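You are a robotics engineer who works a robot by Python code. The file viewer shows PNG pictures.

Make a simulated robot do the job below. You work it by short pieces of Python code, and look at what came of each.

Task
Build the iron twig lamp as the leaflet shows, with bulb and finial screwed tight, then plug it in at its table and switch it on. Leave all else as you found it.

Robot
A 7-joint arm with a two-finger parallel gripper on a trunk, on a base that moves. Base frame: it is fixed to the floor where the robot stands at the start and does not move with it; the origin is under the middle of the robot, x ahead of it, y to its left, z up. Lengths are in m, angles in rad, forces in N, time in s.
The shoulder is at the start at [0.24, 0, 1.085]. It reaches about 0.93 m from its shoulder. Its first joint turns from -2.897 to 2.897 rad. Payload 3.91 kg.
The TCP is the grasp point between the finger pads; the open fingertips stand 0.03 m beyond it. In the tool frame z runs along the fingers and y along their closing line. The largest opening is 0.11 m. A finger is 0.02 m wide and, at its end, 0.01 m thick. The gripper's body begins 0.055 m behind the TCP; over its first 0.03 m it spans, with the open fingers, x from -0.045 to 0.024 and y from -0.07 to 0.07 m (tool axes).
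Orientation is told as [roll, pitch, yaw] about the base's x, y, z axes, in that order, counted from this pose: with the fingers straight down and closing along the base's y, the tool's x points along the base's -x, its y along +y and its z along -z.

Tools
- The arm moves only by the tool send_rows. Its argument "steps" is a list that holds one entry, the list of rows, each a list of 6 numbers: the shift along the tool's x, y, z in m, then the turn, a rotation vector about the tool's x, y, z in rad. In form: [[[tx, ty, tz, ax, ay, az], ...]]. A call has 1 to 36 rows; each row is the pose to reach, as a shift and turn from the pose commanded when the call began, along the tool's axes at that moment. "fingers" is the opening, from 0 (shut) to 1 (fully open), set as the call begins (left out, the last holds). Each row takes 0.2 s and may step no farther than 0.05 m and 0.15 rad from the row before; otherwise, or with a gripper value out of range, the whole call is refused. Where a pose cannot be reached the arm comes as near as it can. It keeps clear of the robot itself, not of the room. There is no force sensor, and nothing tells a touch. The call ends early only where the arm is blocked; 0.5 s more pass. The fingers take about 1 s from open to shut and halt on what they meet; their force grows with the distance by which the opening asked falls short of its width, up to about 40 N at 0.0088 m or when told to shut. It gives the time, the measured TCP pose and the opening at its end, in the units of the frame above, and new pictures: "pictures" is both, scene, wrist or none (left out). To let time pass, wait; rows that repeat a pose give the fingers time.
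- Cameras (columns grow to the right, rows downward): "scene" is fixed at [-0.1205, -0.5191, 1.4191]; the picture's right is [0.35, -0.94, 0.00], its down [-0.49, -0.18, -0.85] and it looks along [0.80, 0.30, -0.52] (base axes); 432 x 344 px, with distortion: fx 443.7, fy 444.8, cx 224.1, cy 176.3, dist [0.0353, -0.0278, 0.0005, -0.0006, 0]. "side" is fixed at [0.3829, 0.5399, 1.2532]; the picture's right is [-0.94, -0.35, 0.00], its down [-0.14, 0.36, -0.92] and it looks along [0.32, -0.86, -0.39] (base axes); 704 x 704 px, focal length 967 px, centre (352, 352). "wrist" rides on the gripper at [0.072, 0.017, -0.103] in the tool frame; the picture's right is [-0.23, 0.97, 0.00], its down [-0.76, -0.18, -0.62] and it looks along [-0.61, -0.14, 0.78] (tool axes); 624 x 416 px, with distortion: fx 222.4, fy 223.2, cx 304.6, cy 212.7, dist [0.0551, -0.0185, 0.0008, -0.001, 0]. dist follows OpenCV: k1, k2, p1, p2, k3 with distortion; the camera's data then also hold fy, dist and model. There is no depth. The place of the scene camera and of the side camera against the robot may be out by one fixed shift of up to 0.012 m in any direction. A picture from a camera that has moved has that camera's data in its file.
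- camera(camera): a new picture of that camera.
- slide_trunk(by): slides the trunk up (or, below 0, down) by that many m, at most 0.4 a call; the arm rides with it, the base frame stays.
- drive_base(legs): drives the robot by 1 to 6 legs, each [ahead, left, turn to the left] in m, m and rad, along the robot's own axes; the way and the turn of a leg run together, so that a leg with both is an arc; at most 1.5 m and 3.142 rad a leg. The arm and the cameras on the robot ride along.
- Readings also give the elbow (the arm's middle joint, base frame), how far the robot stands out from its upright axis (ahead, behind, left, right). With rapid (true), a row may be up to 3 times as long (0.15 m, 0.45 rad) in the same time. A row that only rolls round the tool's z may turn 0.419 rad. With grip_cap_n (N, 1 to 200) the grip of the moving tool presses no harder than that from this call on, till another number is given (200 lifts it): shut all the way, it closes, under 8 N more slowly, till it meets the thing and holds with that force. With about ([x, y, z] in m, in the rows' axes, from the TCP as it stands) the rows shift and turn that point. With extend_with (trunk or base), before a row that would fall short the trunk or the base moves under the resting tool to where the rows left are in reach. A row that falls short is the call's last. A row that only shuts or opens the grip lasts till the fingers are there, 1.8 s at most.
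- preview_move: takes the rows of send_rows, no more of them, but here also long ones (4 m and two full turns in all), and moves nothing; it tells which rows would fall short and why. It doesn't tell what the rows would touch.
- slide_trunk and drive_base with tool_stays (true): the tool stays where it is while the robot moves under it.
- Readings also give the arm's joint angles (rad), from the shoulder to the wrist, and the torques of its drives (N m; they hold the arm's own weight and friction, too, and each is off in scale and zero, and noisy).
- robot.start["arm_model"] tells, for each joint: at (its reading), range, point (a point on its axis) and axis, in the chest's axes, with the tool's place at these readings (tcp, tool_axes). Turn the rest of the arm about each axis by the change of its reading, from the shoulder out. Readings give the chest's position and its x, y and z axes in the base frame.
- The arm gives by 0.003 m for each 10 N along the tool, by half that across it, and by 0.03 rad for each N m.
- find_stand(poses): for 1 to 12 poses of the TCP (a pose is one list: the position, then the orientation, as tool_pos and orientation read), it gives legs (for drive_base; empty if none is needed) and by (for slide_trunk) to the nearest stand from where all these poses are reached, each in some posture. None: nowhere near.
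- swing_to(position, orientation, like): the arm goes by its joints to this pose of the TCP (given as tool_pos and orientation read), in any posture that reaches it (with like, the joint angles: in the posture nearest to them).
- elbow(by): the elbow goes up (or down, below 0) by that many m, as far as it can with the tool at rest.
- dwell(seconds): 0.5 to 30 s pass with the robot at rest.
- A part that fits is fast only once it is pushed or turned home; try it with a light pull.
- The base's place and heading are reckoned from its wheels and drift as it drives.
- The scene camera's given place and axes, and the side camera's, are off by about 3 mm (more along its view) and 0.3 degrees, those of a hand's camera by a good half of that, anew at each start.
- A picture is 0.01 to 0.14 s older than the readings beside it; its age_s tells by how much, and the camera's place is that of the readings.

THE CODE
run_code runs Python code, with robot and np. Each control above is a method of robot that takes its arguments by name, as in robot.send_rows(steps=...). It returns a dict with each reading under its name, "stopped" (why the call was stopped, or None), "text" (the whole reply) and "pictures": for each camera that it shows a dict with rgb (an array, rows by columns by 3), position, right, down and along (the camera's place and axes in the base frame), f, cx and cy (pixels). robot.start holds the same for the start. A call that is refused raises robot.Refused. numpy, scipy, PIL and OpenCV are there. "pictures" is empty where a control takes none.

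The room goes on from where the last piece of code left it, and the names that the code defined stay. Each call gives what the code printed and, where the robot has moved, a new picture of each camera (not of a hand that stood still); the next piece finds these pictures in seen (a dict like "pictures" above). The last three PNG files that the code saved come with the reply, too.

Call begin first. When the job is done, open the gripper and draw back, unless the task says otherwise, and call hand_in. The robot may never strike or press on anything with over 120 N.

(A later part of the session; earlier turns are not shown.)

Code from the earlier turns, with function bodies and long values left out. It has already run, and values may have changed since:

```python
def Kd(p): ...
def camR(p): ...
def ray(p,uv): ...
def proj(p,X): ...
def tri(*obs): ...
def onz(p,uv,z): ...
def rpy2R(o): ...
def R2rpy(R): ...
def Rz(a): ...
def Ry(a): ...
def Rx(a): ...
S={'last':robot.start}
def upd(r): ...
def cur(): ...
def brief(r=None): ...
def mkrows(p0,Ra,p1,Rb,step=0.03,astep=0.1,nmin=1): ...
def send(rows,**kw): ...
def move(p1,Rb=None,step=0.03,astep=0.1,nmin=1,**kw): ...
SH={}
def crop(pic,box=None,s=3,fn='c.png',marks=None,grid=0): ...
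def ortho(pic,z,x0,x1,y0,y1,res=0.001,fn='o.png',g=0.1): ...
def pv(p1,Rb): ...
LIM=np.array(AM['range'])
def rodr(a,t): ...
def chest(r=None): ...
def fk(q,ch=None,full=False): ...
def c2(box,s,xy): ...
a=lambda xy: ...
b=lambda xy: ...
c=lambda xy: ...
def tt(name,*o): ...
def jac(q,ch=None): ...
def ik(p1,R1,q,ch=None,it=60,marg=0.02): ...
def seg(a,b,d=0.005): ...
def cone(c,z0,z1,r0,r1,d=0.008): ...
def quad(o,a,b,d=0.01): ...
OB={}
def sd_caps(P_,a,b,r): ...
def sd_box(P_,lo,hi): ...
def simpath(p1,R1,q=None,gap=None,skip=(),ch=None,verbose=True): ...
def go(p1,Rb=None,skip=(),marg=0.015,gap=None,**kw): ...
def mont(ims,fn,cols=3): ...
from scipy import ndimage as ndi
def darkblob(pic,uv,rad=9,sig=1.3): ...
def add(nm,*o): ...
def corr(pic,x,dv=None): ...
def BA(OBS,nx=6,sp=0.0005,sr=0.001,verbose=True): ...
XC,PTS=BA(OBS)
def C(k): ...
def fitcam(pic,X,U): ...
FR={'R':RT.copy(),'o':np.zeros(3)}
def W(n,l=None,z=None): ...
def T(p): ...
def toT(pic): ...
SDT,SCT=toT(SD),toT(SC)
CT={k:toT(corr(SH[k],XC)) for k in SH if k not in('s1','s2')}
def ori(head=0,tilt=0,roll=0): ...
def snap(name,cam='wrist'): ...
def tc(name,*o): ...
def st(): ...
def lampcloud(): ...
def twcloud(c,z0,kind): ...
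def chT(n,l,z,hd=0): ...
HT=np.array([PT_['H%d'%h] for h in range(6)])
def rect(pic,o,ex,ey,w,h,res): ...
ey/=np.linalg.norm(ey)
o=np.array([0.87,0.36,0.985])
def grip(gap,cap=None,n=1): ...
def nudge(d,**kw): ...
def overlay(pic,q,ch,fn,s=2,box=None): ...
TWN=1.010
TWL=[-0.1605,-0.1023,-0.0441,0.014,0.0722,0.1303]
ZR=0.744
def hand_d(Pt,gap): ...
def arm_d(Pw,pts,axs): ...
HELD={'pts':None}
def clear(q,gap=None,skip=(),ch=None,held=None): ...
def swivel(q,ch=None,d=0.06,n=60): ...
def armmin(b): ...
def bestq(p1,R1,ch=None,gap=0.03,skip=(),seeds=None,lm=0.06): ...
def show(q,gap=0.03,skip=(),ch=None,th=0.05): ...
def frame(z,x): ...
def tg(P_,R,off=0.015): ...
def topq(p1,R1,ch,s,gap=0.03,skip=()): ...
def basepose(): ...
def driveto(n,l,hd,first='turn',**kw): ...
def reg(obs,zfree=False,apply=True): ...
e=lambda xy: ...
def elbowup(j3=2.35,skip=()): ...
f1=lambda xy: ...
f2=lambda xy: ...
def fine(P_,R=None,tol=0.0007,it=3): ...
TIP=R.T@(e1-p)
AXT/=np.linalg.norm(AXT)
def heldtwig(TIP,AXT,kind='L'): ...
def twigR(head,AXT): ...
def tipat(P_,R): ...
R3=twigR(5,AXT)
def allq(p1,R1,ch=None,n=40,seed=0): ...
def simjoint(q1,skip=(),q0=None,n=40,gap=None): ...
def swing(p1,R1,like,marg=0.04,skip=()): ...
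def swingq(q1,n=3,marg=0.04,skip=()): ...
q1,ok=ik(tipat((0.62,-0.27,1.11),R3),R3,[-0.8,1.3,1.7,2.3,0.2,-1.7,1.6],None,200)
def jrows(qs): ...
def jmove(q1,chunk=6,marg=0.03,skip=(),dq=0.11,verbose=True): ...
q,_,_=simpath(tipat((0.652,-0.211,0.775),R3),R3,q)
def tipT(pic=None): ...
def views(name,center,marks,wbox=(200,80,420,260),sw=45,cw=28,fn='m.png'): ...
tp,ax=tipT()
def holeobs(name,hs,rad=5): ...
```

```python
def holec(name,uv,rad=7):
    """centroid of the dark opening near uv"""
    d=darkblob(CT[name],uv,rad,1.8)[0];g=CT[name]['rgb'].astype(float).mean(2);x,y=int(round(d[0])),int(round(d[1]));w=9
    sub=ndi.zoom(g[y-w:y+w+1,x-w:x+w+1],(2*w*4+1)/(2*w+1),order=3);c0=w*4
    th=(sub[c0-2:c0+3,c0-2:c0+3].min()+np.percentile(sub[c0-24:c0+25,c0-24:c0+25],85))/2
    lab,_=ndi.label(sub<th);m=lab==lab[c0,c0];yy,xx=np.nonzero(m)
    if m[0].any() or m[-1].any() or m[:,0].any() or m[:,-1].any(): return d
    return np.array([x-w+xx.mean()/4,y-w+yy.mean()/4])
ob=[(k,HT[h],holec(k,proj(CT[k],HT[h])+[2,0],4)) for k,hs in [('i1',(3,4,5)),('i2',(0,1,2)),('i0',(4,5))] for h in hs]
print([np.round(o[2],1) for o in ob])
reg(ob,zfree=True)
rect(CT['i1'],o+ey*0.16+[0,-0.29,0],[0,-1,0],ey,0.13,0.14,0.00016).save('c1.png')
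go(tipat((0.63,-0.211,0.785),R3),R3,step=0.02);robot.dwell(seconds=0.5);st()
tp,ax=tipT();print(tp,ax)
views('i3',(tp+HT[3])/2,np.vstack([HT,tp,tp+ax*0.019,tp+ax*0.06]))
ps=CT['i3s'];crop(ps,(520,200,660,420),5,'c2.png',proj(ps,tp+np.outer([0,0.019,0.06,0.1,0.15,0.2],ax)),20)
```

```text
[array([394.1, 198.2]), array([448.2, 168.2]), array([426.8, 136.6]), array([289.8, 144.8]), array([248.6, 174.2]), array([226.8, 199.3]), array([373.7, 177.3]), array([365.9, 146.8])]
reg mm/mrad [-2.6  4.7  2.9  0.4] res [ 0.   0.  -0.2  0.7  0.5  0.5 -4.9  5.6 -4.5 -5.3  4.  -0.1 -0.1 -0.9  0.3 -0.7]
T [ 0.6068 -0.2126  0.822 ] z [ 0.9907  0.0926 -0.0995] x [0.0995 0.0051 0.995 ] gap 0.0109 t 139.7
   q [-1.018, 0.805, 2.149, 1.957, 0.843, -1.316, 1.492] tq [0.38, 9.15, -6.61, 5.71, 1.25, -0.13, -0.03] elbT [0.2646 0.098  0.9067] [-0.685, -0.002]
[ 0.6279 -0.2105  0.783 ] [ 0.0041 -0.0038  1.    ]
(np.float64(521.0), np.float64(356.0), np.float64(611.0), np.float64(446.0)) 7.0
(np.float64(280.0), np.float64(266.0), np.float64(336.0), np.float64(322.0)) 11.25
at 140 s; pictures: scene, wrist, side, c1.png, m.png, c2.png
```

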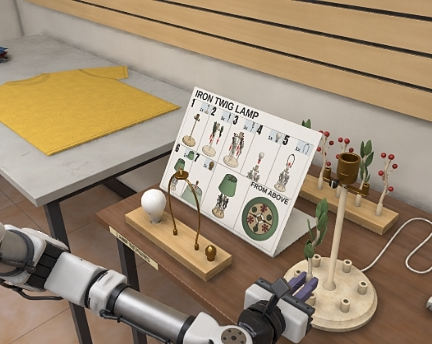

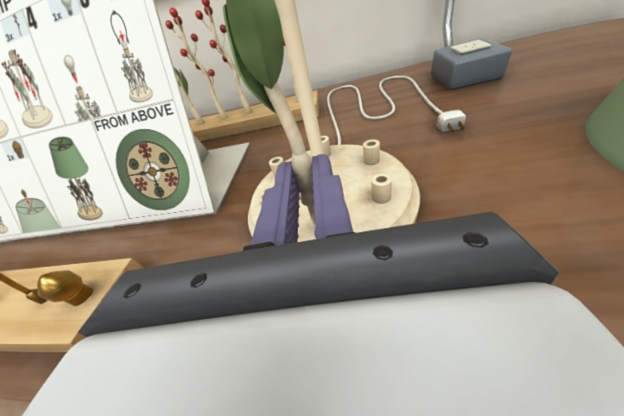

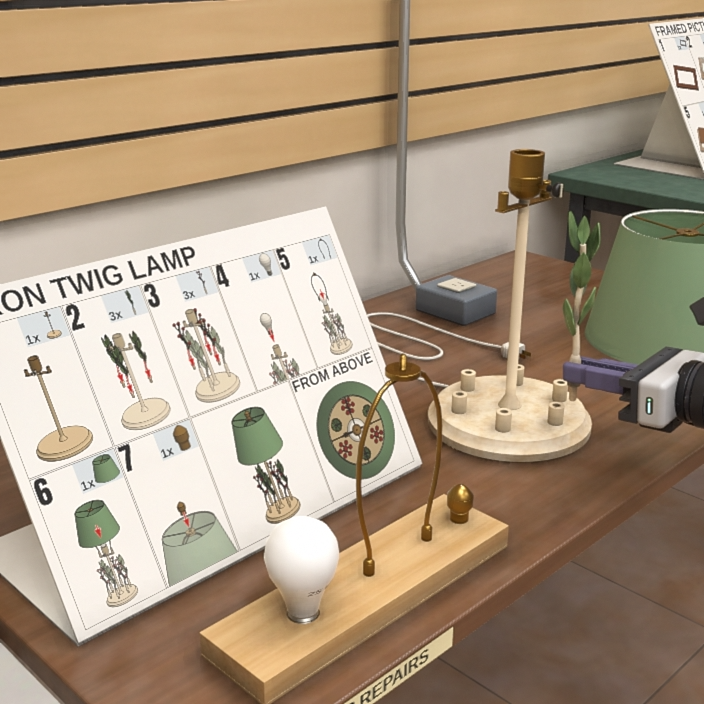

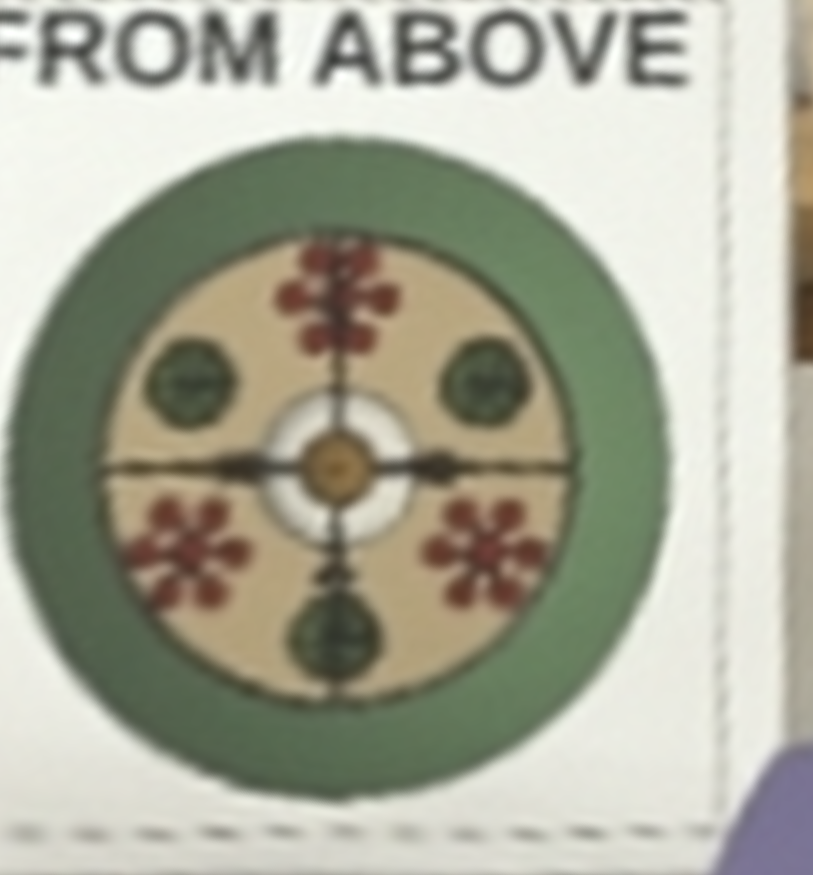

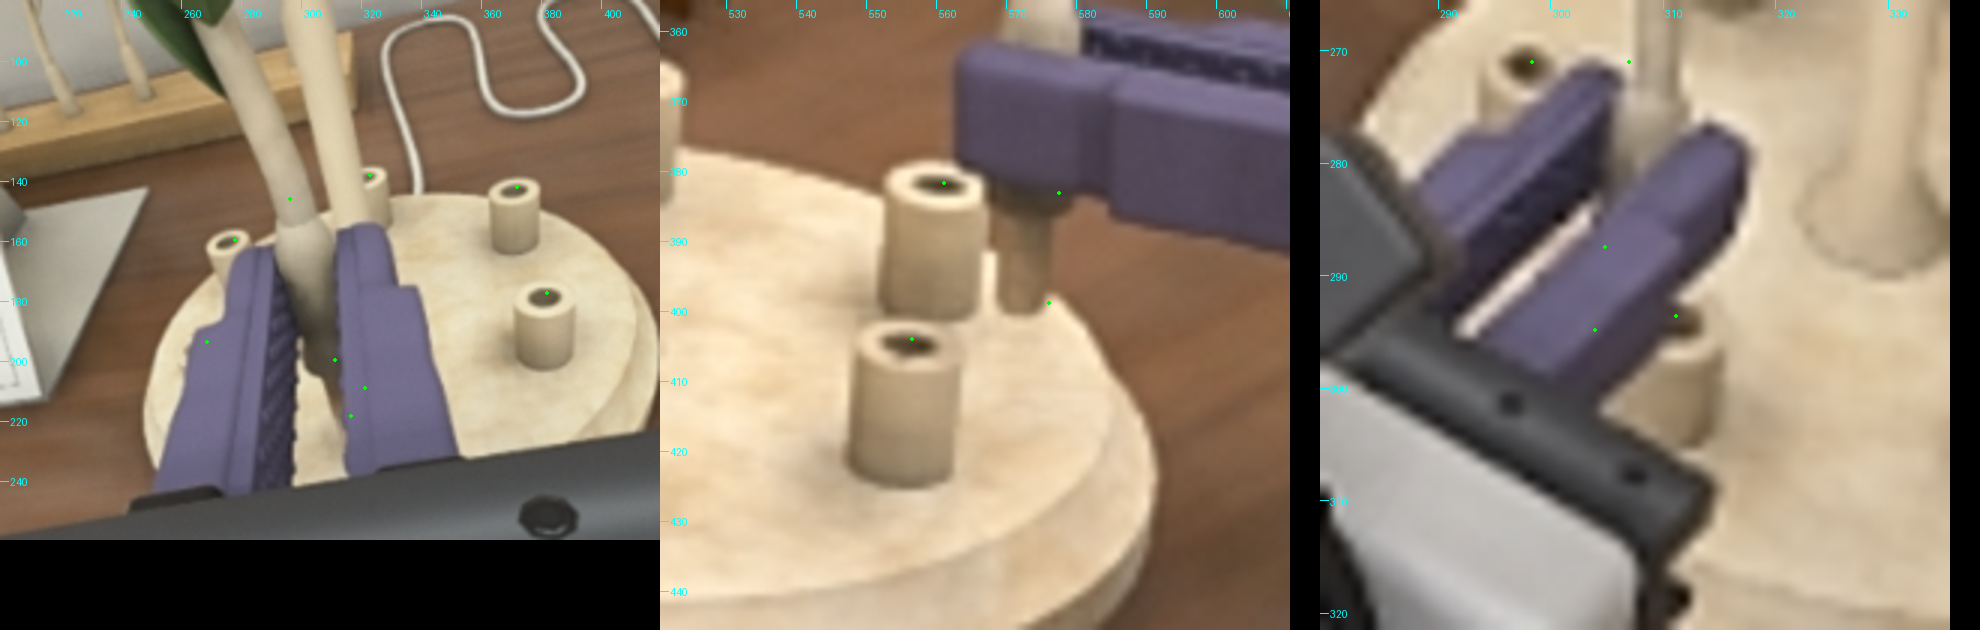

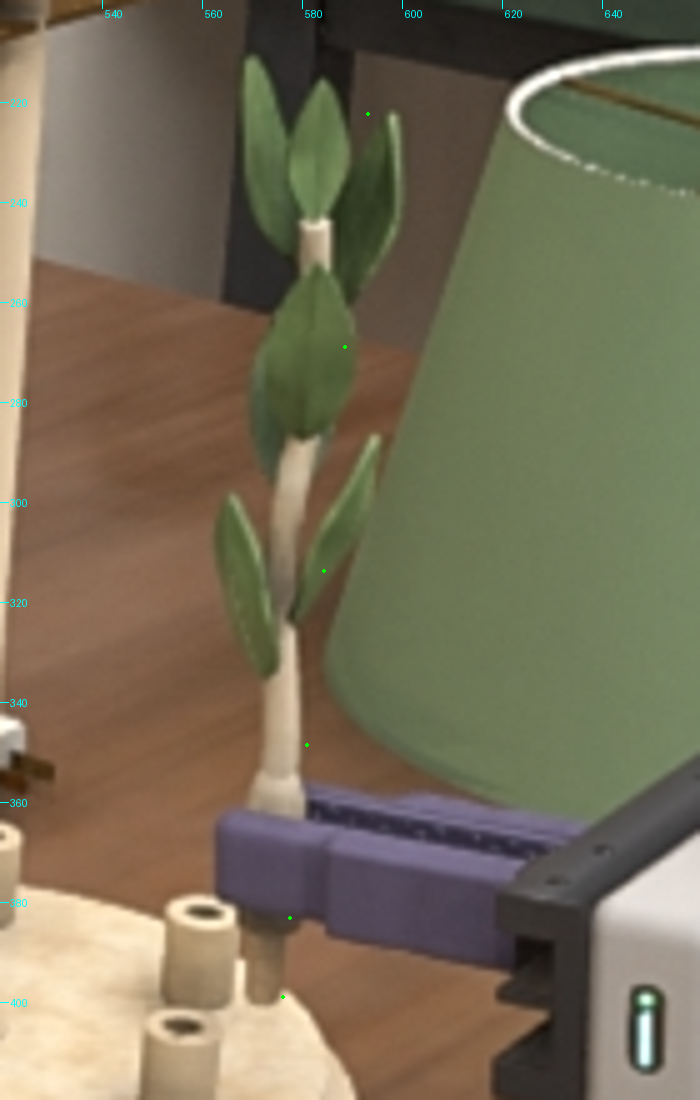

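```python
FR['o'][2]=0
def refresh(k):
    q=toT(corr(SH[k],XC));p,R=SH[k]['tool'];q['toolT']=(T(p),FR['R'].T@R);CT[k]=q
for k in('i0','i1','i2','i3'):refresh(k)
ob=[('i1',HT[3],(394.1,198.2)),('i1',HT[4],(448.2,168.2)),('i1',HT[5],(426.8,136.6)),('i2',HT[0],(282.6,149.5)),('i2',HT[1],(241.6,167.8)),('i2',HT[2],(227.3,199.2)),('i0',HT[4],(373.7,177.3)),('i0',HT[5],(365.9,146.8)),('i3',HT[4],(381,178.7)),('i3',HT[5],(370.7,142.7)),('i3',HT[1],(275.5,160))]
ob=[(k,X,np.array(u)) for k,X,u in ob]
reg(ob,zfree=True,apply=False);reg(ob)
tp,ax=tipT();print(tp,ax)
print('side pred',proj(SDT,tp+np.outer([0,0.019,0.051,0.17],ax)),'holes',proj(SDT,HT[3]))
print('scene pred',proj(SCT,tp+np.outer([0.051,0.207],ax)))
crop(CT['i3c'],(290,190,340,290),10,'c2.png',proj(SCT,tp+np.outer([0.019,0.051,0.1,0.15,0.2],ax)),10)
```

```text
reg mm/mrad [ 3.7 -1.5  0.2 -1.9] res [-0.5  0.7  0.2  0.8  0.4  0.1  0.3  0.7  0.   1.2  0.4  0.7 -1.  -0.8 -0.7 -1.  -0.1 -1.4  0.2 -1.2 -0.1 -0.5]
reg mm/mrad [ 3.9 -1.5  0.  -1.1] res [-0.5  0.7  0.3  0.8  0.6  0.   0.3  0.6 -0.   1.2  0.3  0.6 -1.  -0.9 -0.7 -1.1 -0.1 -1.5  0.2 -1.3 -0.2 -0.7]
[ 0.6318 -0.2119  0.7801] [ 0.0041 -0.0038  1.    ]
side pred [[573.4863 399.8101]
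 [574.971  384.1725]
 [577.5167 357.3607]
 [587.5111 252.098 ]] holes [556.5502 403.8701]
scene pred [[308.2451 275.2014]
 [317.3661 205.0741]]
at 140 s; pictures: c2.png
```

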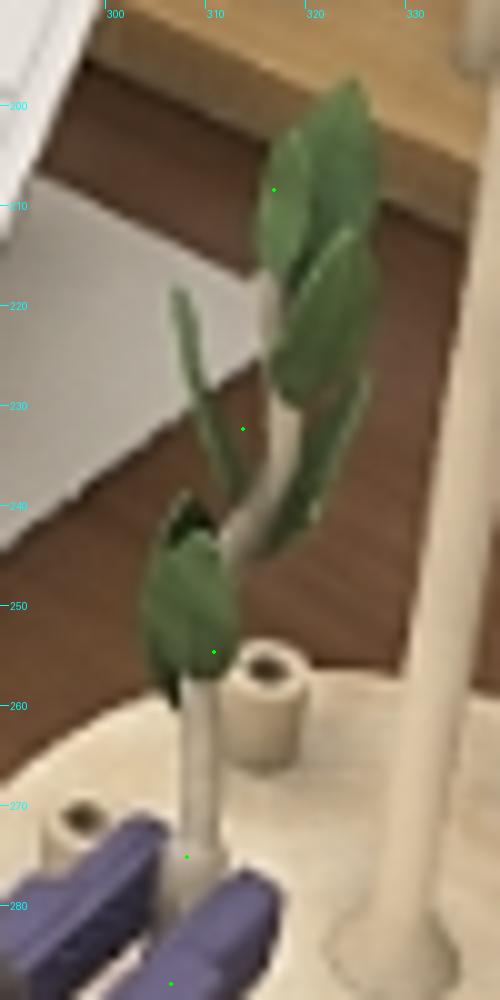

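```python
AXT=np.array([1,0,-0.068]);AXT/=np.linalg.norm(AXT);TIP=np.array([-0.0367,0,0.0262]);HELD['pts']=heldtwig(TIP,AXT)
R3=twigR(5,AXT)
go(tipat(HT[3]+[0,0,0.012],R3),R3,step=0.012,marg=0.004)
go(tipat(HT[3]+[0,0,0.004],R3),R3,step=0.012,marg=0.004);robot.dwell(seconds=0.5);st()
tp,ax=tipT();print(tp-HT[3],ax)
views('i4',HT[3]+[0,0,0.005],np.vstack([HT,tp,tp+ax*0.019]),wbox=(270,160,390,260),sw=22,cw=18)
```

```text
T [ 0.6296 -0.2144  0.8113] z [ 0.9943  0.0876 -0.0607] x [0.0607 0.0034 0.9982] gap 0.0109 t 141.5
   q [-0.977, 0.794, 2.117, 1.869, 0.887, -1.281, 1.435] tq [0.16, 8.26, -6.48, 5.94, 1.12, -0.12, 0.01] elbT [0.2756 0.0904 0.903 ] [-0.685, -0.002]
[ 0.001  -0.0013  0.0046] [-0.0069 -0.0025  1.    ]
(np.float64(535.0), np.float64(378.0), np.float64(579.0), np.float64(422.0)) 14.318181818181818
(np.float64(293.0), np.float64(274.0), np.float64(329.0), np.float64(310.0)) 17.5
at 142 s; pictures: scene, wrist, side, m.png
```

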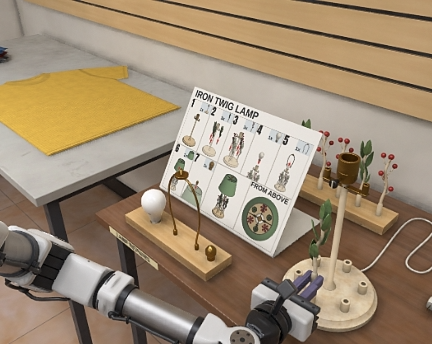

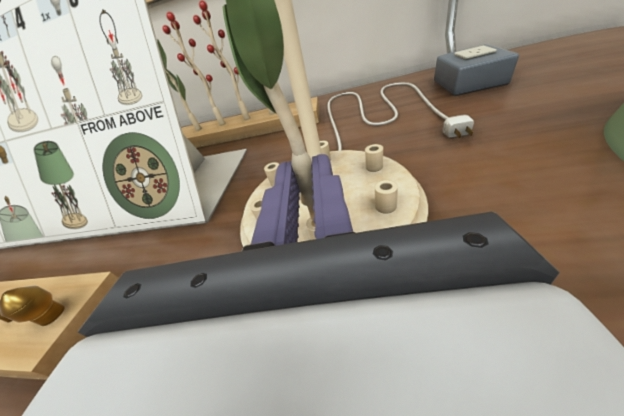

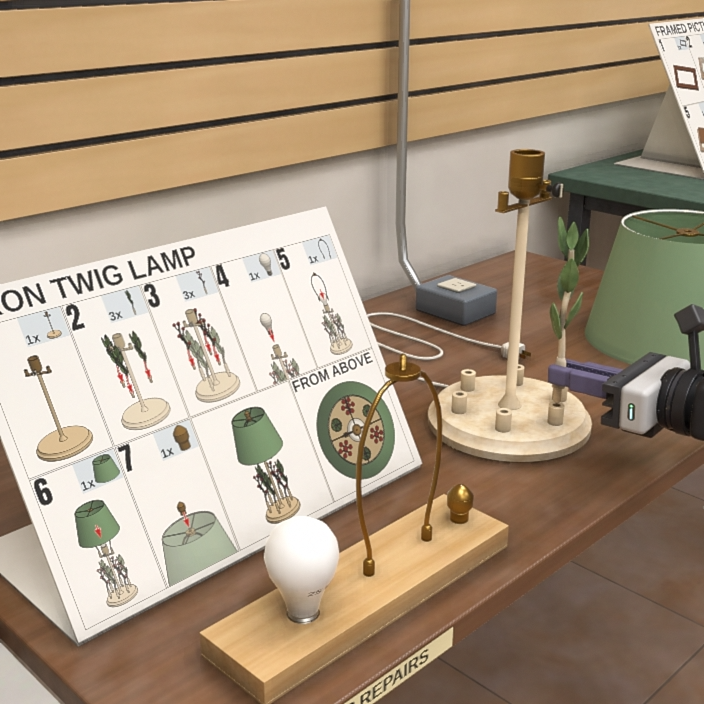

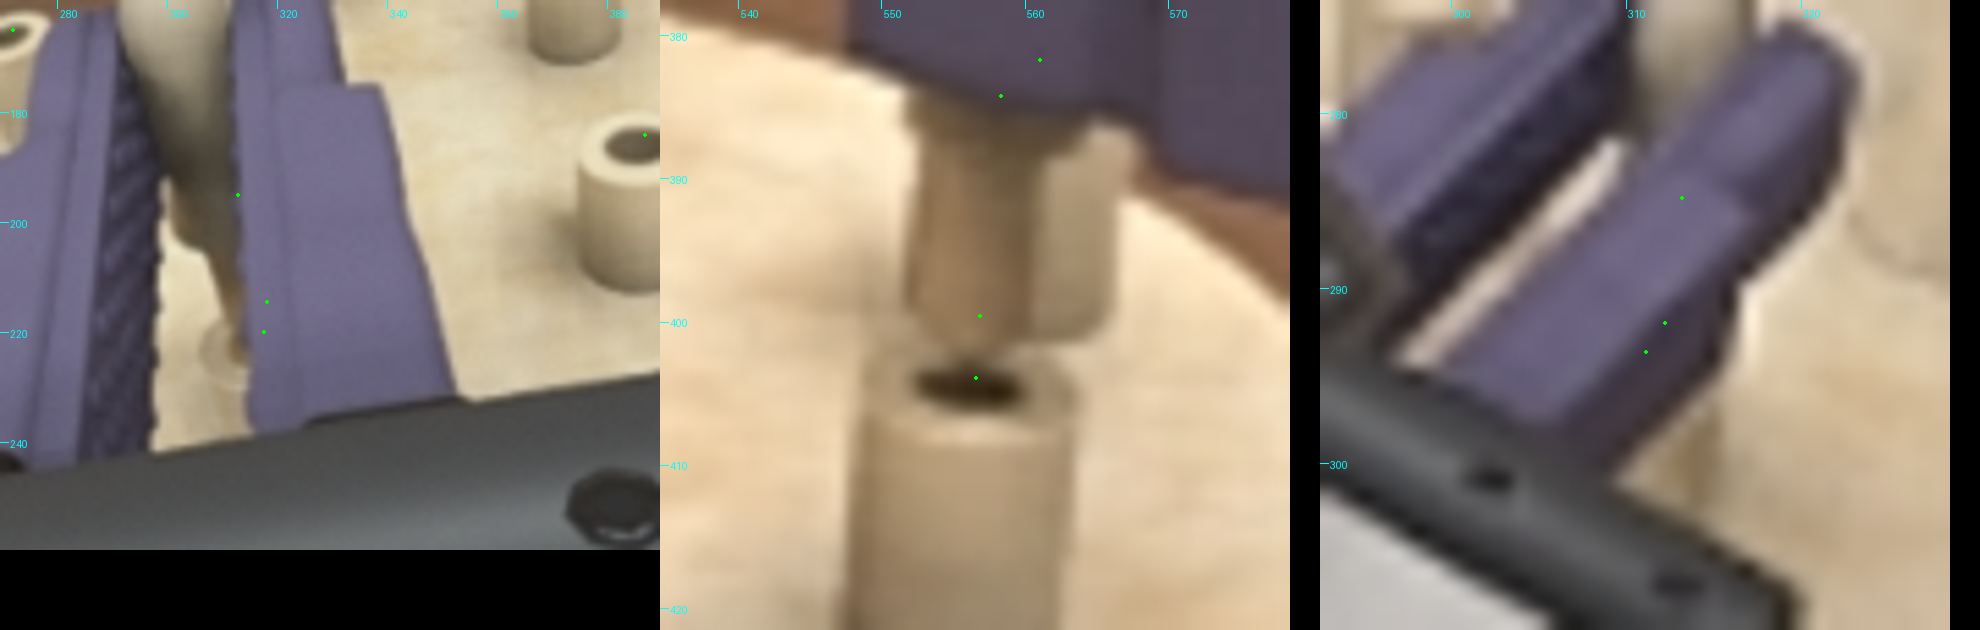

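```python
def tq(): return np.array(S['last']['joint torques'])
def force(t0):
    """force on the tool (table axes) and moment from the change of the joint torques"""
    J=jac(np.array(S['last']['joint angles']))[2];w=1/np.array([.4,.5,.4,.4,.1,.1,.05])
    A_=np.vstack([J.T*w[:,None],np.diag([1/100]*3+[1/0.3]*3)]);f=np.linalg.lstsq(A_,np.r_[-(tq()-t0)*w,np.zeros(6)],rcond=None)[0]
    return np.round(f[:3]@FR['R'],1),np.round(f[3:]@FR['R'],2)
def sidecrop(center,w=22,s=7,name='x'):
    ps=snap(name,'side');u=np.round(proj(ps,center));return crop(ps,(u[0]-w,u[1]-w,u[0]+w,u[1]+w),s,None)
t0=tq();ims=[];z0=tipT()[0][2];cz=0
for dz in [0.004,0.003,0.003]:
    nudge([0,0,-dz],step=0.003);cz+=dz;print(round(cz,4),tipT()[0]-HT[3],force(t0));ims.append(sidecrop(HT[3]+[0,0,0.005],22,9))
    if force(t0)[0][2]>10:break
mont(ims,'m.png',4)
```

```text
0.004 [ 0.0007  0.0007 -0.0001] (array([ 0.8, -0.6, -0.3]), array([0.05, 0.04, 0.07]))
0.007 [ 0.0005 -0.0001 -0.0021] (array([-0.7, -2.7, -0.7]), array([ 0.06, -0.07,  0.26]))
0.01 [ 0.0022 -0.0001 -0.0053] (array([-0. , -2.3,  0.8]), array([-0.04,  0.16,  0.01]))
at 144 s; pictures: scene, wrist, side, m.png
```

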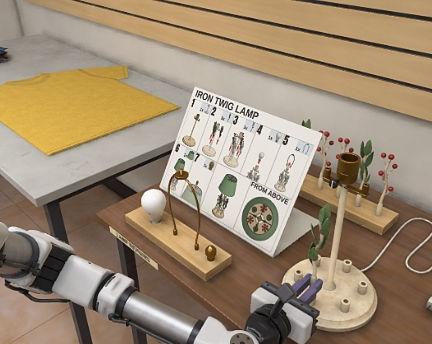

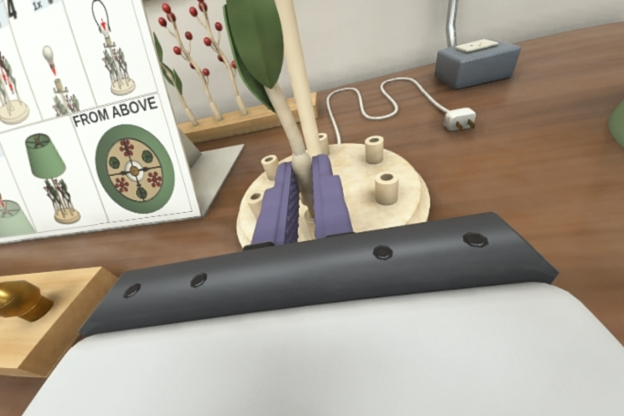

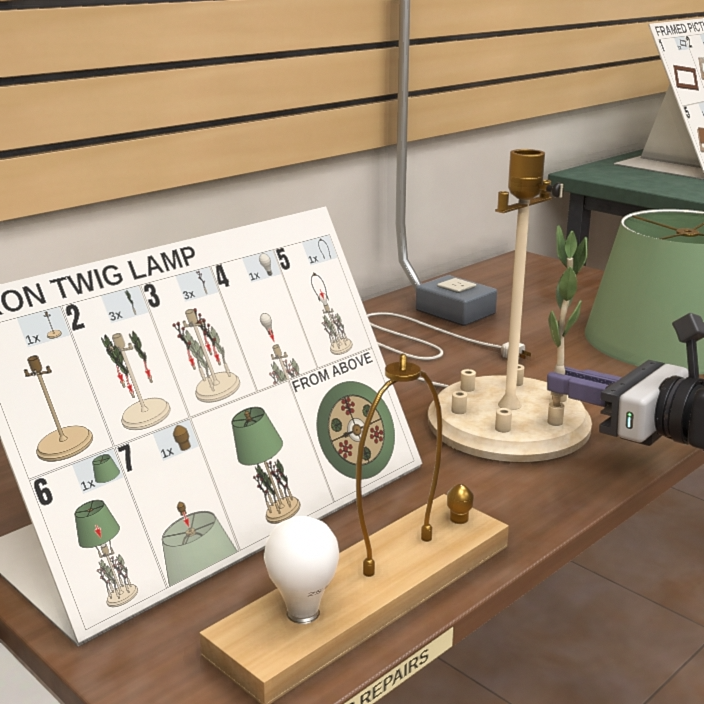

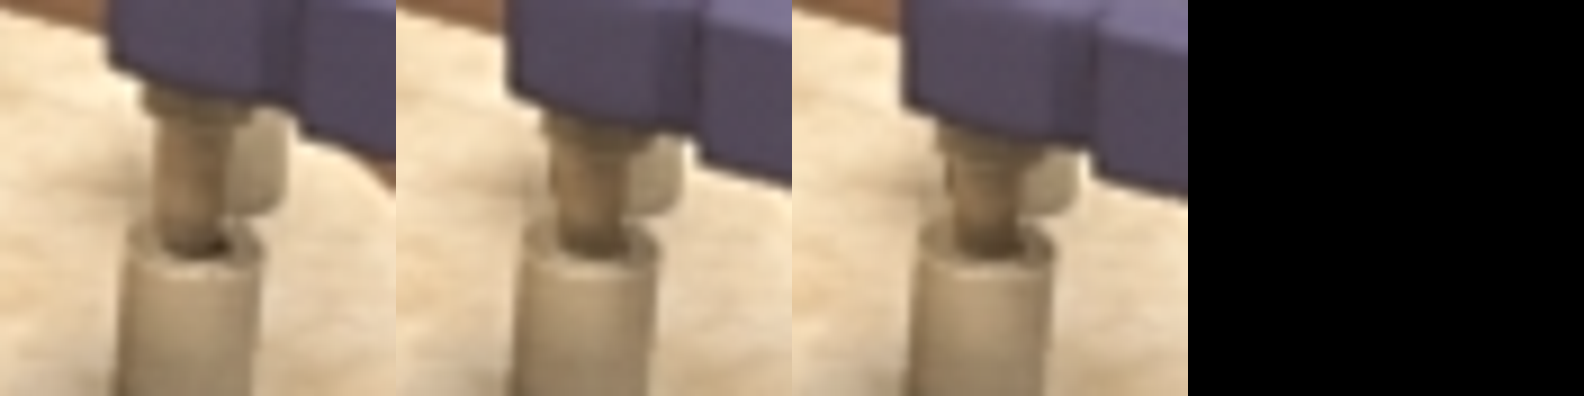

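```python
ims=[]
for dz in [0.004,0.003,0.003,0.002,0.002,0.002,0.002,0.002]:
    nudge([0,0,-dz],step=0.003);cz+=dz;F=force(t0);print(round(cz,4),tipT()[0]-HT[3],F);ims.append(sidecrop(HT[3]+[0,0,0.005],22,9))
    if F[0][2]>15:break
mont(ims,'m.png',4)
```

```text
0.014 [ 0.0002 -0.0001 -0.0081] (array([-0.2, -2.4,  1.3]), array([-0.06,  0.2 , -0.06]))
0.017 [ 0.0009  0.0001 -0.011 ] (array([-1.5, -3.7,  1.5]), array([-0.05,  0.14, -0.03]))
0.02 [ 0.0015  0.0004 -0.0151] (array([-0. , -2.8,  0.6]), array([-0.07,  0.1 , -0.12]))
0.022 [ 0.0004  0.0007 -0.0175] (array([ 0.2, -2.9,  0.6]), array([-0.06,  0.  , -0.03]))
0.024 [-0.0005  0.0004 -0.0172] (array([-1.4, -2.6,  4. ]), array([ 0.02,  0.25, -0.06]))
0.026 [-0.0005  0.0004 -0.0174] (array([-0.1, -2.9,  9. ]), array([ 0.03,  0.14, -0.05]))
0.028 [ 0.0015  0.0003 -0.0184] (array([-0. , -3.4, 13.9]), array([ 0.04,  0.07, -0.08]))
0.03 [ 0.0016  0.0003 -0.0185] (array([ 0.2, -3.7, 18.4]), array([ 0.05, -0.01, -0.05]))
at 148 s; pictures: scene, wrist, side, m.png
```

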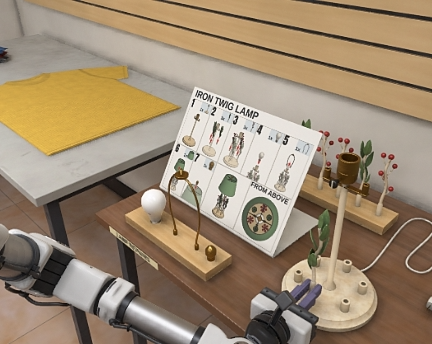

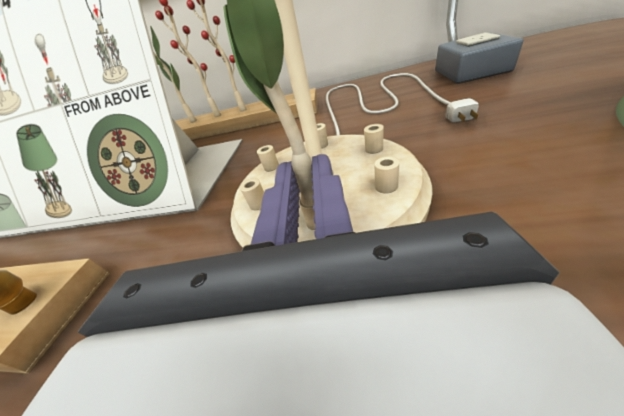

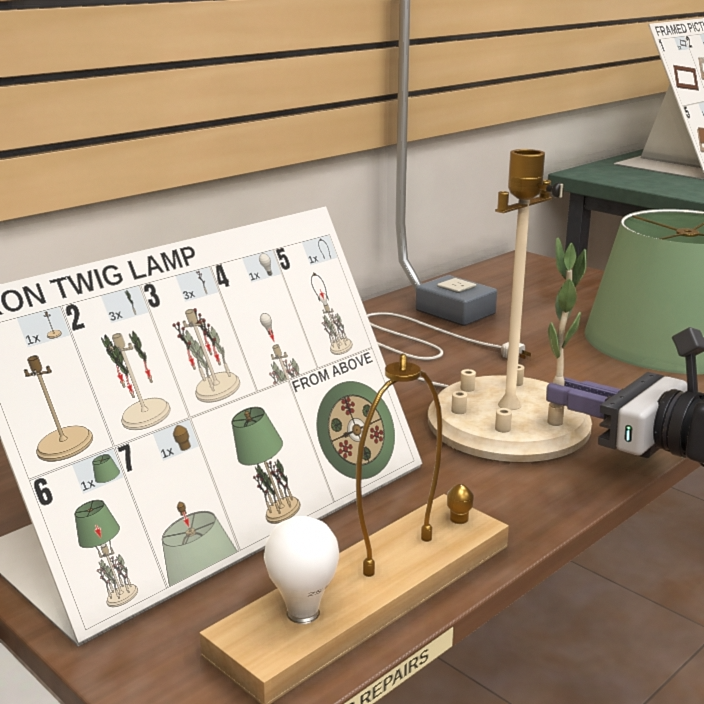

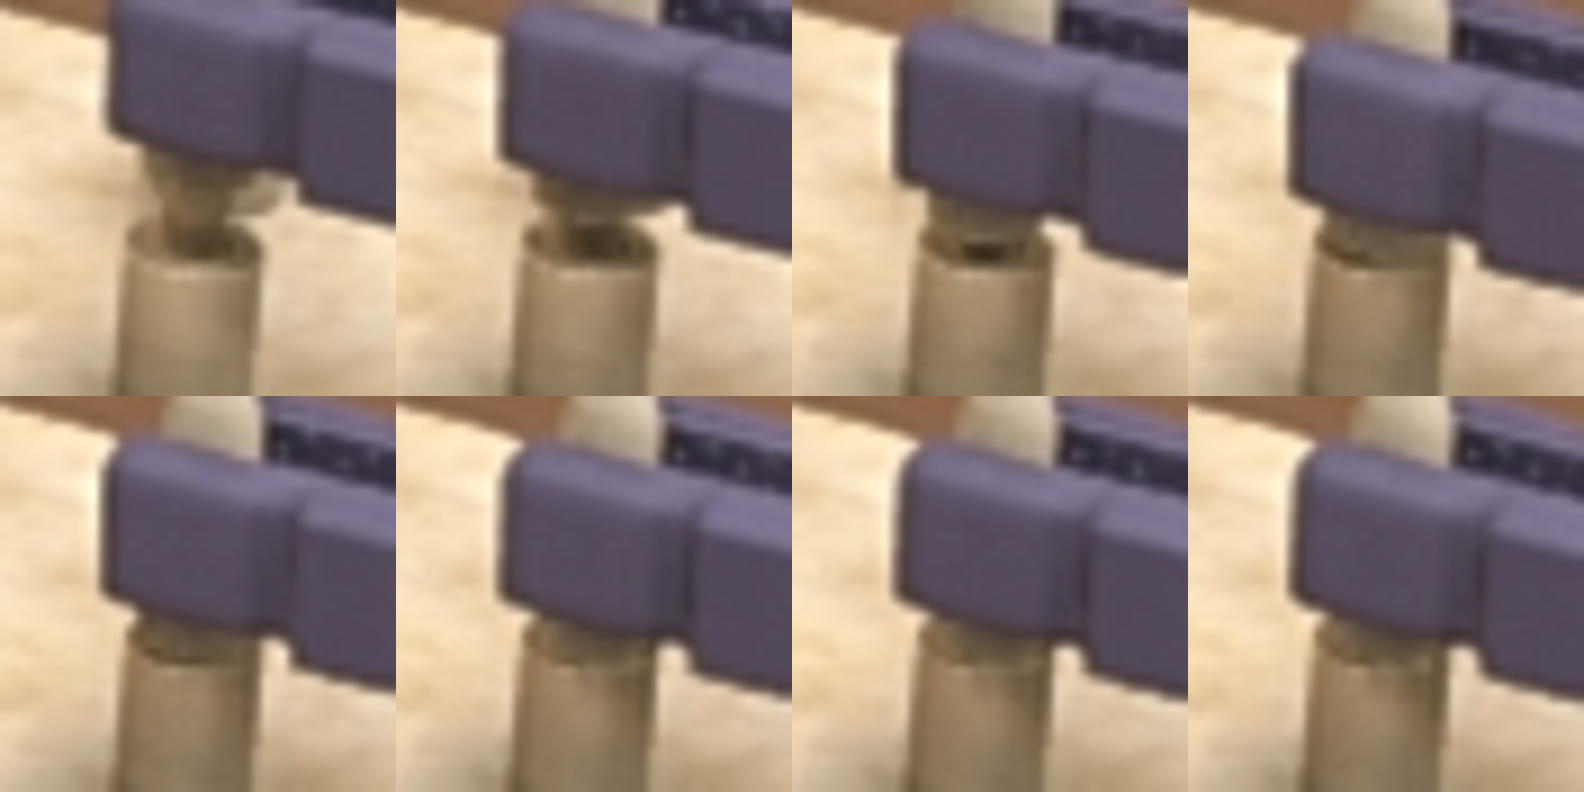

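```python
ims=[]
for dz in [-0.007,-0.0015,-0.001,-0.001]:
    nudge([0,0,-dz],step=0.004);cz+=dz;F=force(t0);print(round(cz,4),tipT()[0]-HT[3],F);ims.append(sidecrop(HT[3]+[0,0,0.005],22,9))
    if F[0][2]<-5:break
mont(ims,'m.png',4)
```

```text
0.023 [ 0.0016  0.0003 -0.0185] (array([ 2.8, -6.3,  4.7]), array([-0.02, -0.19,  0.2 ]))
0.0215 [ 0.0015  0.0004 -0.0185] (array([-0.4, -3.5, -0.7]), array([-0.  , -0.17,  0.  ]))
0.0205 [ 0.0013  0.0003 -0.0185] (array([-0.5, -2.6, -3.3]), array([-0.04, -0.16, -0.08]))
0.0195 [ 0.0007  0.0001 -0.0161] (array([-0.4, -2.3, -1.2]), array([-0.02, -0.03,  0.03]))
at 150 s; pictures: scene, wrist, side, m.png
```

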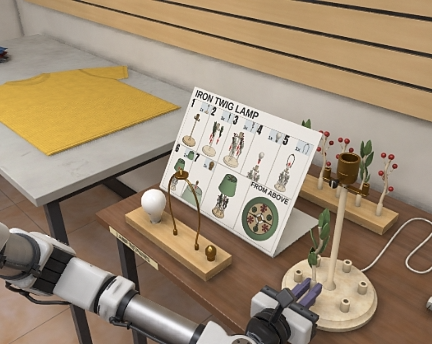

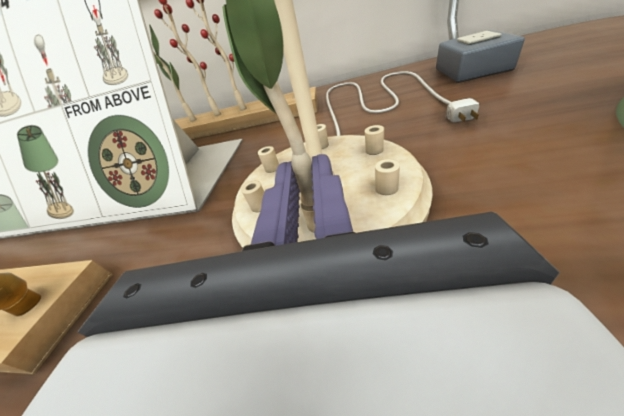

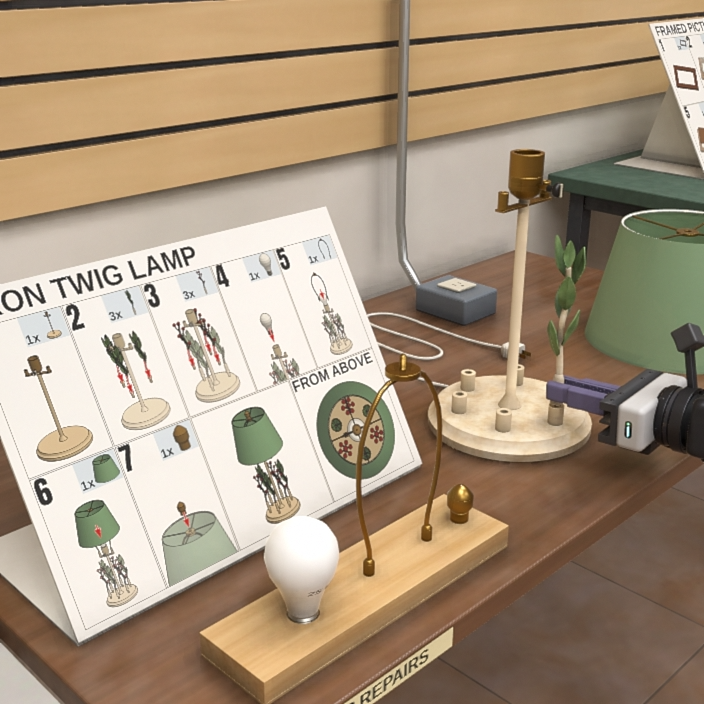

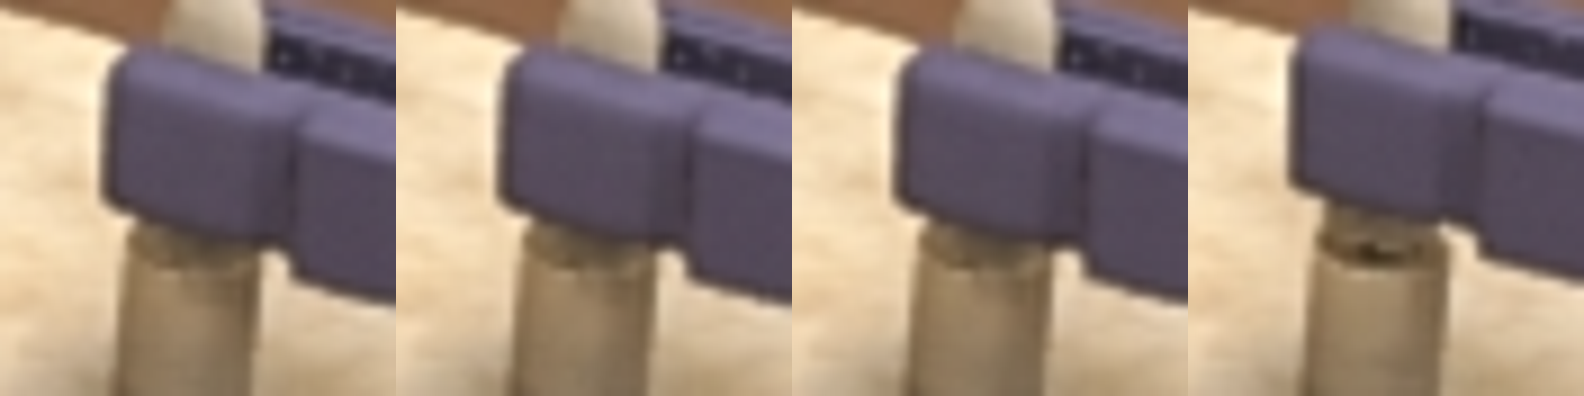

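```python
ims=[]
for dz in [0.004,0.003,0.002,-0.0045]:
    nudge([0,0,-dz],step=0.003);cz+=dz;F=force(t0);print(round(cz,4),tipT()[0]-HT[3],F)
ims.append(sidecrop(HT[3]+[0,0,0.005],22,9))
grip(0.03);st();HELD['pts']=None
ims.append(sidecrop(HT[3]+[0,0,0.005],22,9))
p,R=cur();send([[0,0,-0.015,0,0,0],[0,0,-0.03,0,0,0],[0,0,-0.05,0,0,0],[0,0,-0.07,0,0,0]]);st()
OB['L3']=twcloud(HT[3][:2],HT[3][2],'L')
ims.append(sidecrop(HT[3]+[0,0,0.005],22,9));mont(ims,'m.png',3)
```

```text
0.0235 [ 0.0007 -0.0011 -0.018 ] (array([ 3.9, -4.7,  2.7]), array([0.03, 0.23, 0.25]))
0.0265 [ 0.0013 -0.0003 -0.0189] (array([-0.2, -3.3,  8.8]), array([ 0.03,  0.18, -0.  ]))
0.0285 [ 0.0015 -0.0003 -0.019 ] (array([-0.2, -3.3, 13.8]), array([ 0.03,  0.07, -0.01]))
0.024 [ 0.0015 -0.0003 -0.019 ] (array([ 0.1, -3.4,  2.2]), array([ 0.  , -0.17,  0.08]))
T [ 0.6302 -0.2126  0.7867] z [ 0.9941  0.0875 -0.0637] x [0.0636 0.0043 0.998 ] gap 0.0302 t 152.9
   q [-0.969, 0.782, 2.136, 1.806, 0.916, -1.267, 1.379] tq [0.08, 8.55, -6.15, 6.14, 0.99, -0.22, 0.05] elbT [0.2765 0.0853 0.9032] [-0.685, -0.002]
T [ 0.5606 -0.2178  0.7904] z [ 0.9944  0.0846 -0.0637] x [0.0636 0.0042 0.998 ] gap 0.0302 t 154.3
   q [-1.061, 0.791, 2.323, 1.96, 0.979, -1.407, 1.396] tq [0.62, 6.49, -5.51, 5.79, 1.15, -0.19, -0.02] elbT [0.2518 0.0982 0.8996] [-0.685, -0.002]
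at 154 s; pictures: scene, wrist, side, m.png
```

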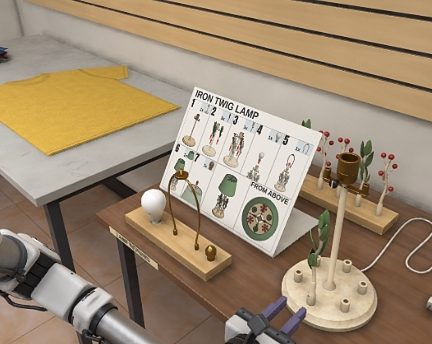

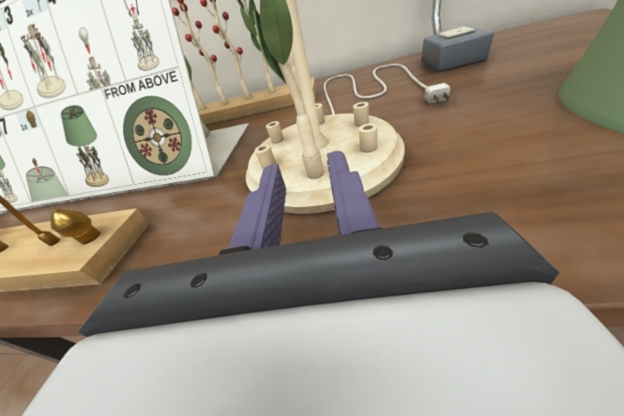

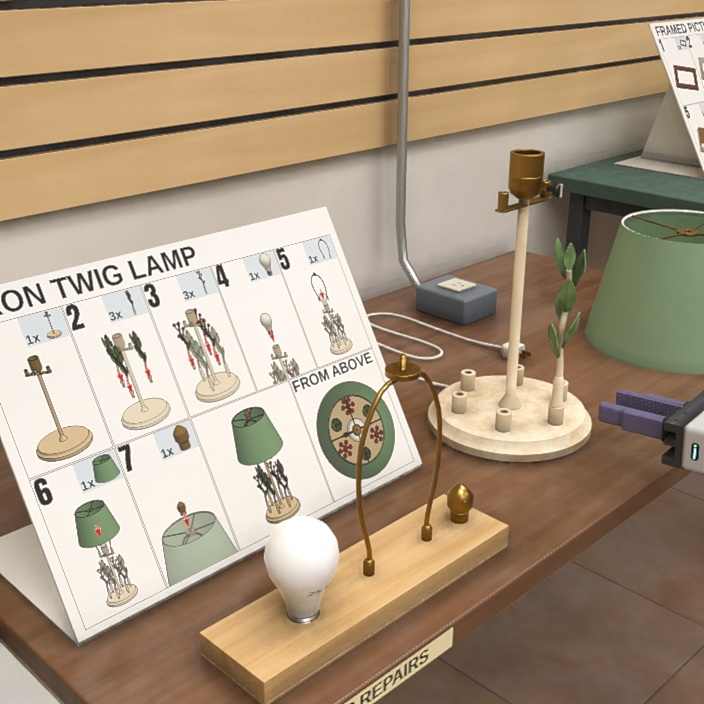

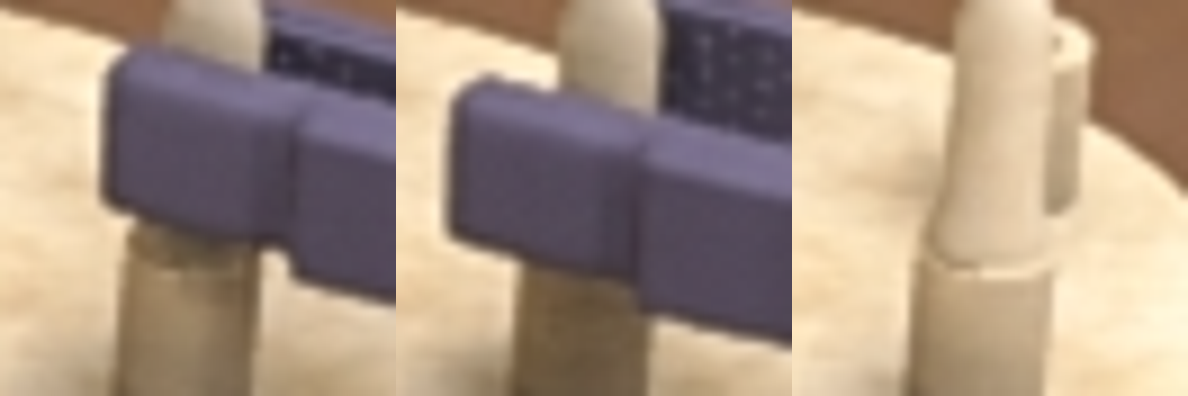

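```python
def handclear(pT,RT_,gap,skip=(),extra=None):
    best={}
    for nm,O in list(OB.items())+list((extra or {}).items()):
        if nm in skip:continue
        O=O[np.linalg.norm(O-pT,axis=1)<0.35]
        if len(O):
            for k,v in hand_d((O-pT)@RT_,gap).items():
                if k not in best or v.min()<best[k][0]:best[k]=(round(float(v.min()),3),nm)
    return best
def oriT(h,t,r): return FR['R'].T@ori(h,t,r)
OFFS=0.017
def lampw(h): return twcloud(HT[h][:2],HT[h][2],'L')
for h,others in [(1,[5]),(5,[1]),(0,[1,5]),(2,[1,5,0]),(4,[1,5,0])]:
    ex={'n%d'%j:lampw(j) for j in others};out=[]
    for hd in range(-180,180,15):
        R_=oriT(hd,52,0);m=1
        for dz in(0,0.024):
            b_=handclear(HT[h]+[0,0,0.023+dz]-R_[:,2]*OFFS,R_,0.03,extra=ex);m=min([m]+[v[0] for v in b_.values()])
        if m>0.008:out.append((hd,m))
    print('H',h,out)
print('twig 2')
for roll in(0,180):
  for th in(50,55,60,65,70,75):
    out=[]
    for hd in range(0,75,10):
        R_=oriT(hd,th,roll);b_=handclear(np.array([TWN,TWL[1],ZR+0.026])-R_[:,2]*OFFS,R_,0.026,['rack2']);k=min(b_,key=lambda k:b_[k][0])
        out.append('%d:%.3f %s/%s'%(hd,b_[k][0],k,b_[k][1]) if b_[k][0]>0.003 else '')
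    print(roll,th,[x for x in out if x])
```

```text
H 1 [(-180, 0.022), (-45, 0.014), (165, 0.014)]
H 5 [(-180, 0.026), (-165, 0.014), (45, 0.014), (60, 0.026), (75, 0.028), (90, 0.033), (105, 0.035), (120, 0.038), (135, 0.035), (150, 0.033), (165, 0.028)]
H 0 [(-180, 0.01), (165, 0.016)]
H 2 [(-75, 0.016), (-60, 0.017), (-45, 0.016)]
H 4 [(45, 0.016), (60, 0.022), (75, 0.016)]
twig 2
0 50 []
0 55 []
0 60 ['10:0.007 finger/tw2']
0 65 ['10:0.007 finger/tw2', '20:0.004 body/tw1']
0 70 []
0 75 []
180 50 ['10:0.005 cam/tw2']
180 55 ['10:0.007 finger/tw2']
180 60 ['10:0.007 finger/tw2', '20:0.007 finger/tw2']
180 65 ['10:0.007 finger/tw2', '20:0.007 finger/tw2']
180 70 ['10:0.007 finger/tw2', '20:0.007 finger/tw2', '30:0.007 finger/tw2']
180 75 ['10:0.007 finger/tw2', '20:0.007 finger/tw2', '30:0.007 finger/tw2', '40:0.006 body/tw1']
at 154 s; pictures: none, as the robot has not moved
```

```python
def bestsw(p1,R1,ch,seeds,gap=0.026,skip=(),lm=0.1):
    best=None
    for s in seeds:
        q,ok=ik(p1,R1,s,ch,100)
        if not ok:continue
        for x in swivel(q,ch,0.15,15):
            if np.minimum(x-LIM[:,0],LIM[:,1]-x).min()<lm:continue
            m=armmin(clear(x,gap,skip,ch))
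            if best is None or m>best[0]:best=(m,x)
    return best
for hd,th,roll in[(12,60,0),(15,62,0),(20,65,180),(30,72,180)]:
    R_=oriT(hd,th,roll);print(hd,th,roll,handclear(np.array([TWN,TWL[1],ZR+0.026])-R_[:,2]*OFFS,R_,0.026,['rack2']))
for hd,th,roll in[(14,60,0),(20,65,180)]:
  R1=ori(hd,th,roll);p1=tg((TWN,TWL[1],ZR+0.026),R1,OFFS)
  for n0 in(0.05,0.12,0.2):
    for l0 in(-0.4,-0.3,-0.2,-0.1):
        ch=chT(n0,l0,1.165);b_=bestsw(p1,R1,ch,[[-0.3,1.6,2.3,1.7,j5,j6,j7] for j5,j6 in[(0.5,-0.6),(-2.5,0.6),(2.5,0.6)] for j7 in(-2,1)])
        print(hd,th,roll,n0,l0,None if b_ is None else (b_[0],np.round(b_[1],2)))
```

```text
12 60 0 {'finger': (0.007, 'tw2'), 'body': (0.005, 'tw1'), 'cam': (0.024, 'table'), 'wrist': (0.041, 'leaflet')}
15 62 0 {'finger': (0.007, 'tw2'), 'body': (0.004, 'tw1'), 'cam': (0.019, 'table'), 'wrist': (0.051, 'leaflet')}
20 65 180 {'finger': (0.007, 'tw2'), 'body': (0.011, 'tw1'), 'cam': (0.027, 'tw1'), 'wrist': (0.064, 'lamp')}
30 72 180 {'finger': (0.007, 'tw2'), 'body': (0.009, 'tw1'), 'cam': (0.03, 'tw1'), 'wrist': (0.054, 'lamp')}
14 60 0 0.05 -0.4 (0.024, array([-1.01,  1.24,  1.89,  1.07, -0.18, -0.36, -1.41]))
14 60 0 0.05 -0.3 (0.04, array([-0.99,  0.86,  1.41,  1.26, -0.1 , -0.64, -0.91]))
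14 60 0 0.05 -0.2 (0.04, array([-0.72,  0.58,  0.98,  1.34,  0.13, -0.78, -0.71]))
14 60 0 0.05 -0.1 (0.034, array([-0.47,  0.53,  0.86,  1.34,  0.3 , -0.88, -0.83]))
14 60 0 0.12 -0.4 (0.04, array([-1.26,  1.18,  1.88,  1.38, -0.11, -0.48, -1.32]))
14 60 0 0.12 -0.3 (0.039, array([-1.25,  0.73,  1.51,  1.54, -0.06, -0.72, -0.8 ]))
14 60 0 0.12 -0.2 (0.039, array([-1.03,  0.44,  1.22,  1.62,  0.15, -0.86, -0.65]))
14 60 0 0.12 -0.1 (0.032, array([-0.26,  0.23,  0.43,  1.62, -2.75,  0.89,  2.59]))
14 60 0 0.2 -0.4 (0.04, array([-1.54,  1.07,  1.88,  1.65, -0.1 , -0.54, -1.11]))
14 60 0 0.2 -0.3 (0.038, array([-1.61,  0.63,  1.72,  1.81, -0.04, -0.77, -0.7 ]))
14 60 0 0.2 -0.2 (0.036, array([-1.55,  0.43,  1.74,  1.88,  0.17, -0.91, -0.7 ]))
14 60 0 0.2 -0.1 (0.018, array([-1.39,  0.2 ,  1.66,  1.88,  0.4 , -0.98, -0.68]))
20 65 180 0.05 -0.4 (0.012, array([-0.96,  1.27,  2.01,  1.09,  0.11, -0.5 ,  1.28]))
20 65 180 0.05 -0.3 (0.039, array([-0.92,  1.2 ,  1.93,  1.25,  0.09, -0.73,  1.39]))
20 65 180 0.05 -0.2 (0.046, array([-0.69,  1.36,  2.15,  1.32, -0.04, -0.93,  1.12]))
20 65 180 0.05 -0.1 (0.044, array([-0.33,  1.54,  2.45,  1.3 , -0.32, -1.02,  0.82]))
20 65 180 0.12 -0.4 (0.029, array([-1.2 ,  1.24,  2.  ,  1.4 ,  0.17, -0.61,  1.38]))
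20 65 180 0.12 -0.3 (0.048, array([-1.07,  1.28,  2.08,  1.54,  0.15, -0.86,  1.27]))
20 65 180 0.12 -0.2 (0.042, array([-0.63,  1.59,  2.46,  1.6 , -0.09, -1.08,  0.76]))
20 65 180 0.12 -0.1 (0.032, array([-0.62,  0.32,  0.96,  1.58, -2.57,  0.94, -0.93]))
20 65 180 0.2 -0.4 (0.036, array([-1.41,  1.27,  2.11,  1.66,  0.27, -0.69,  1.34]))
20 65 180 0.2 -0.3 (0.043, array([-1.  ,  1.58,  2.45,  1.8 ,  0.17, -1.05,  0.81]))
20 65 180 0.2 -0.2 (0.036, array([-1.5 ,  0.5 ,  1.81,  1.86,  0.41, -0.95,  2.13]))
20 65 180 0.2 -0.1 (0.017, array([-1.37,  0.19,  1.7 ,  1.84,  0.62, -0.98,  2.26]))
at 154 s; pictures: none, as the robot has not moved
```

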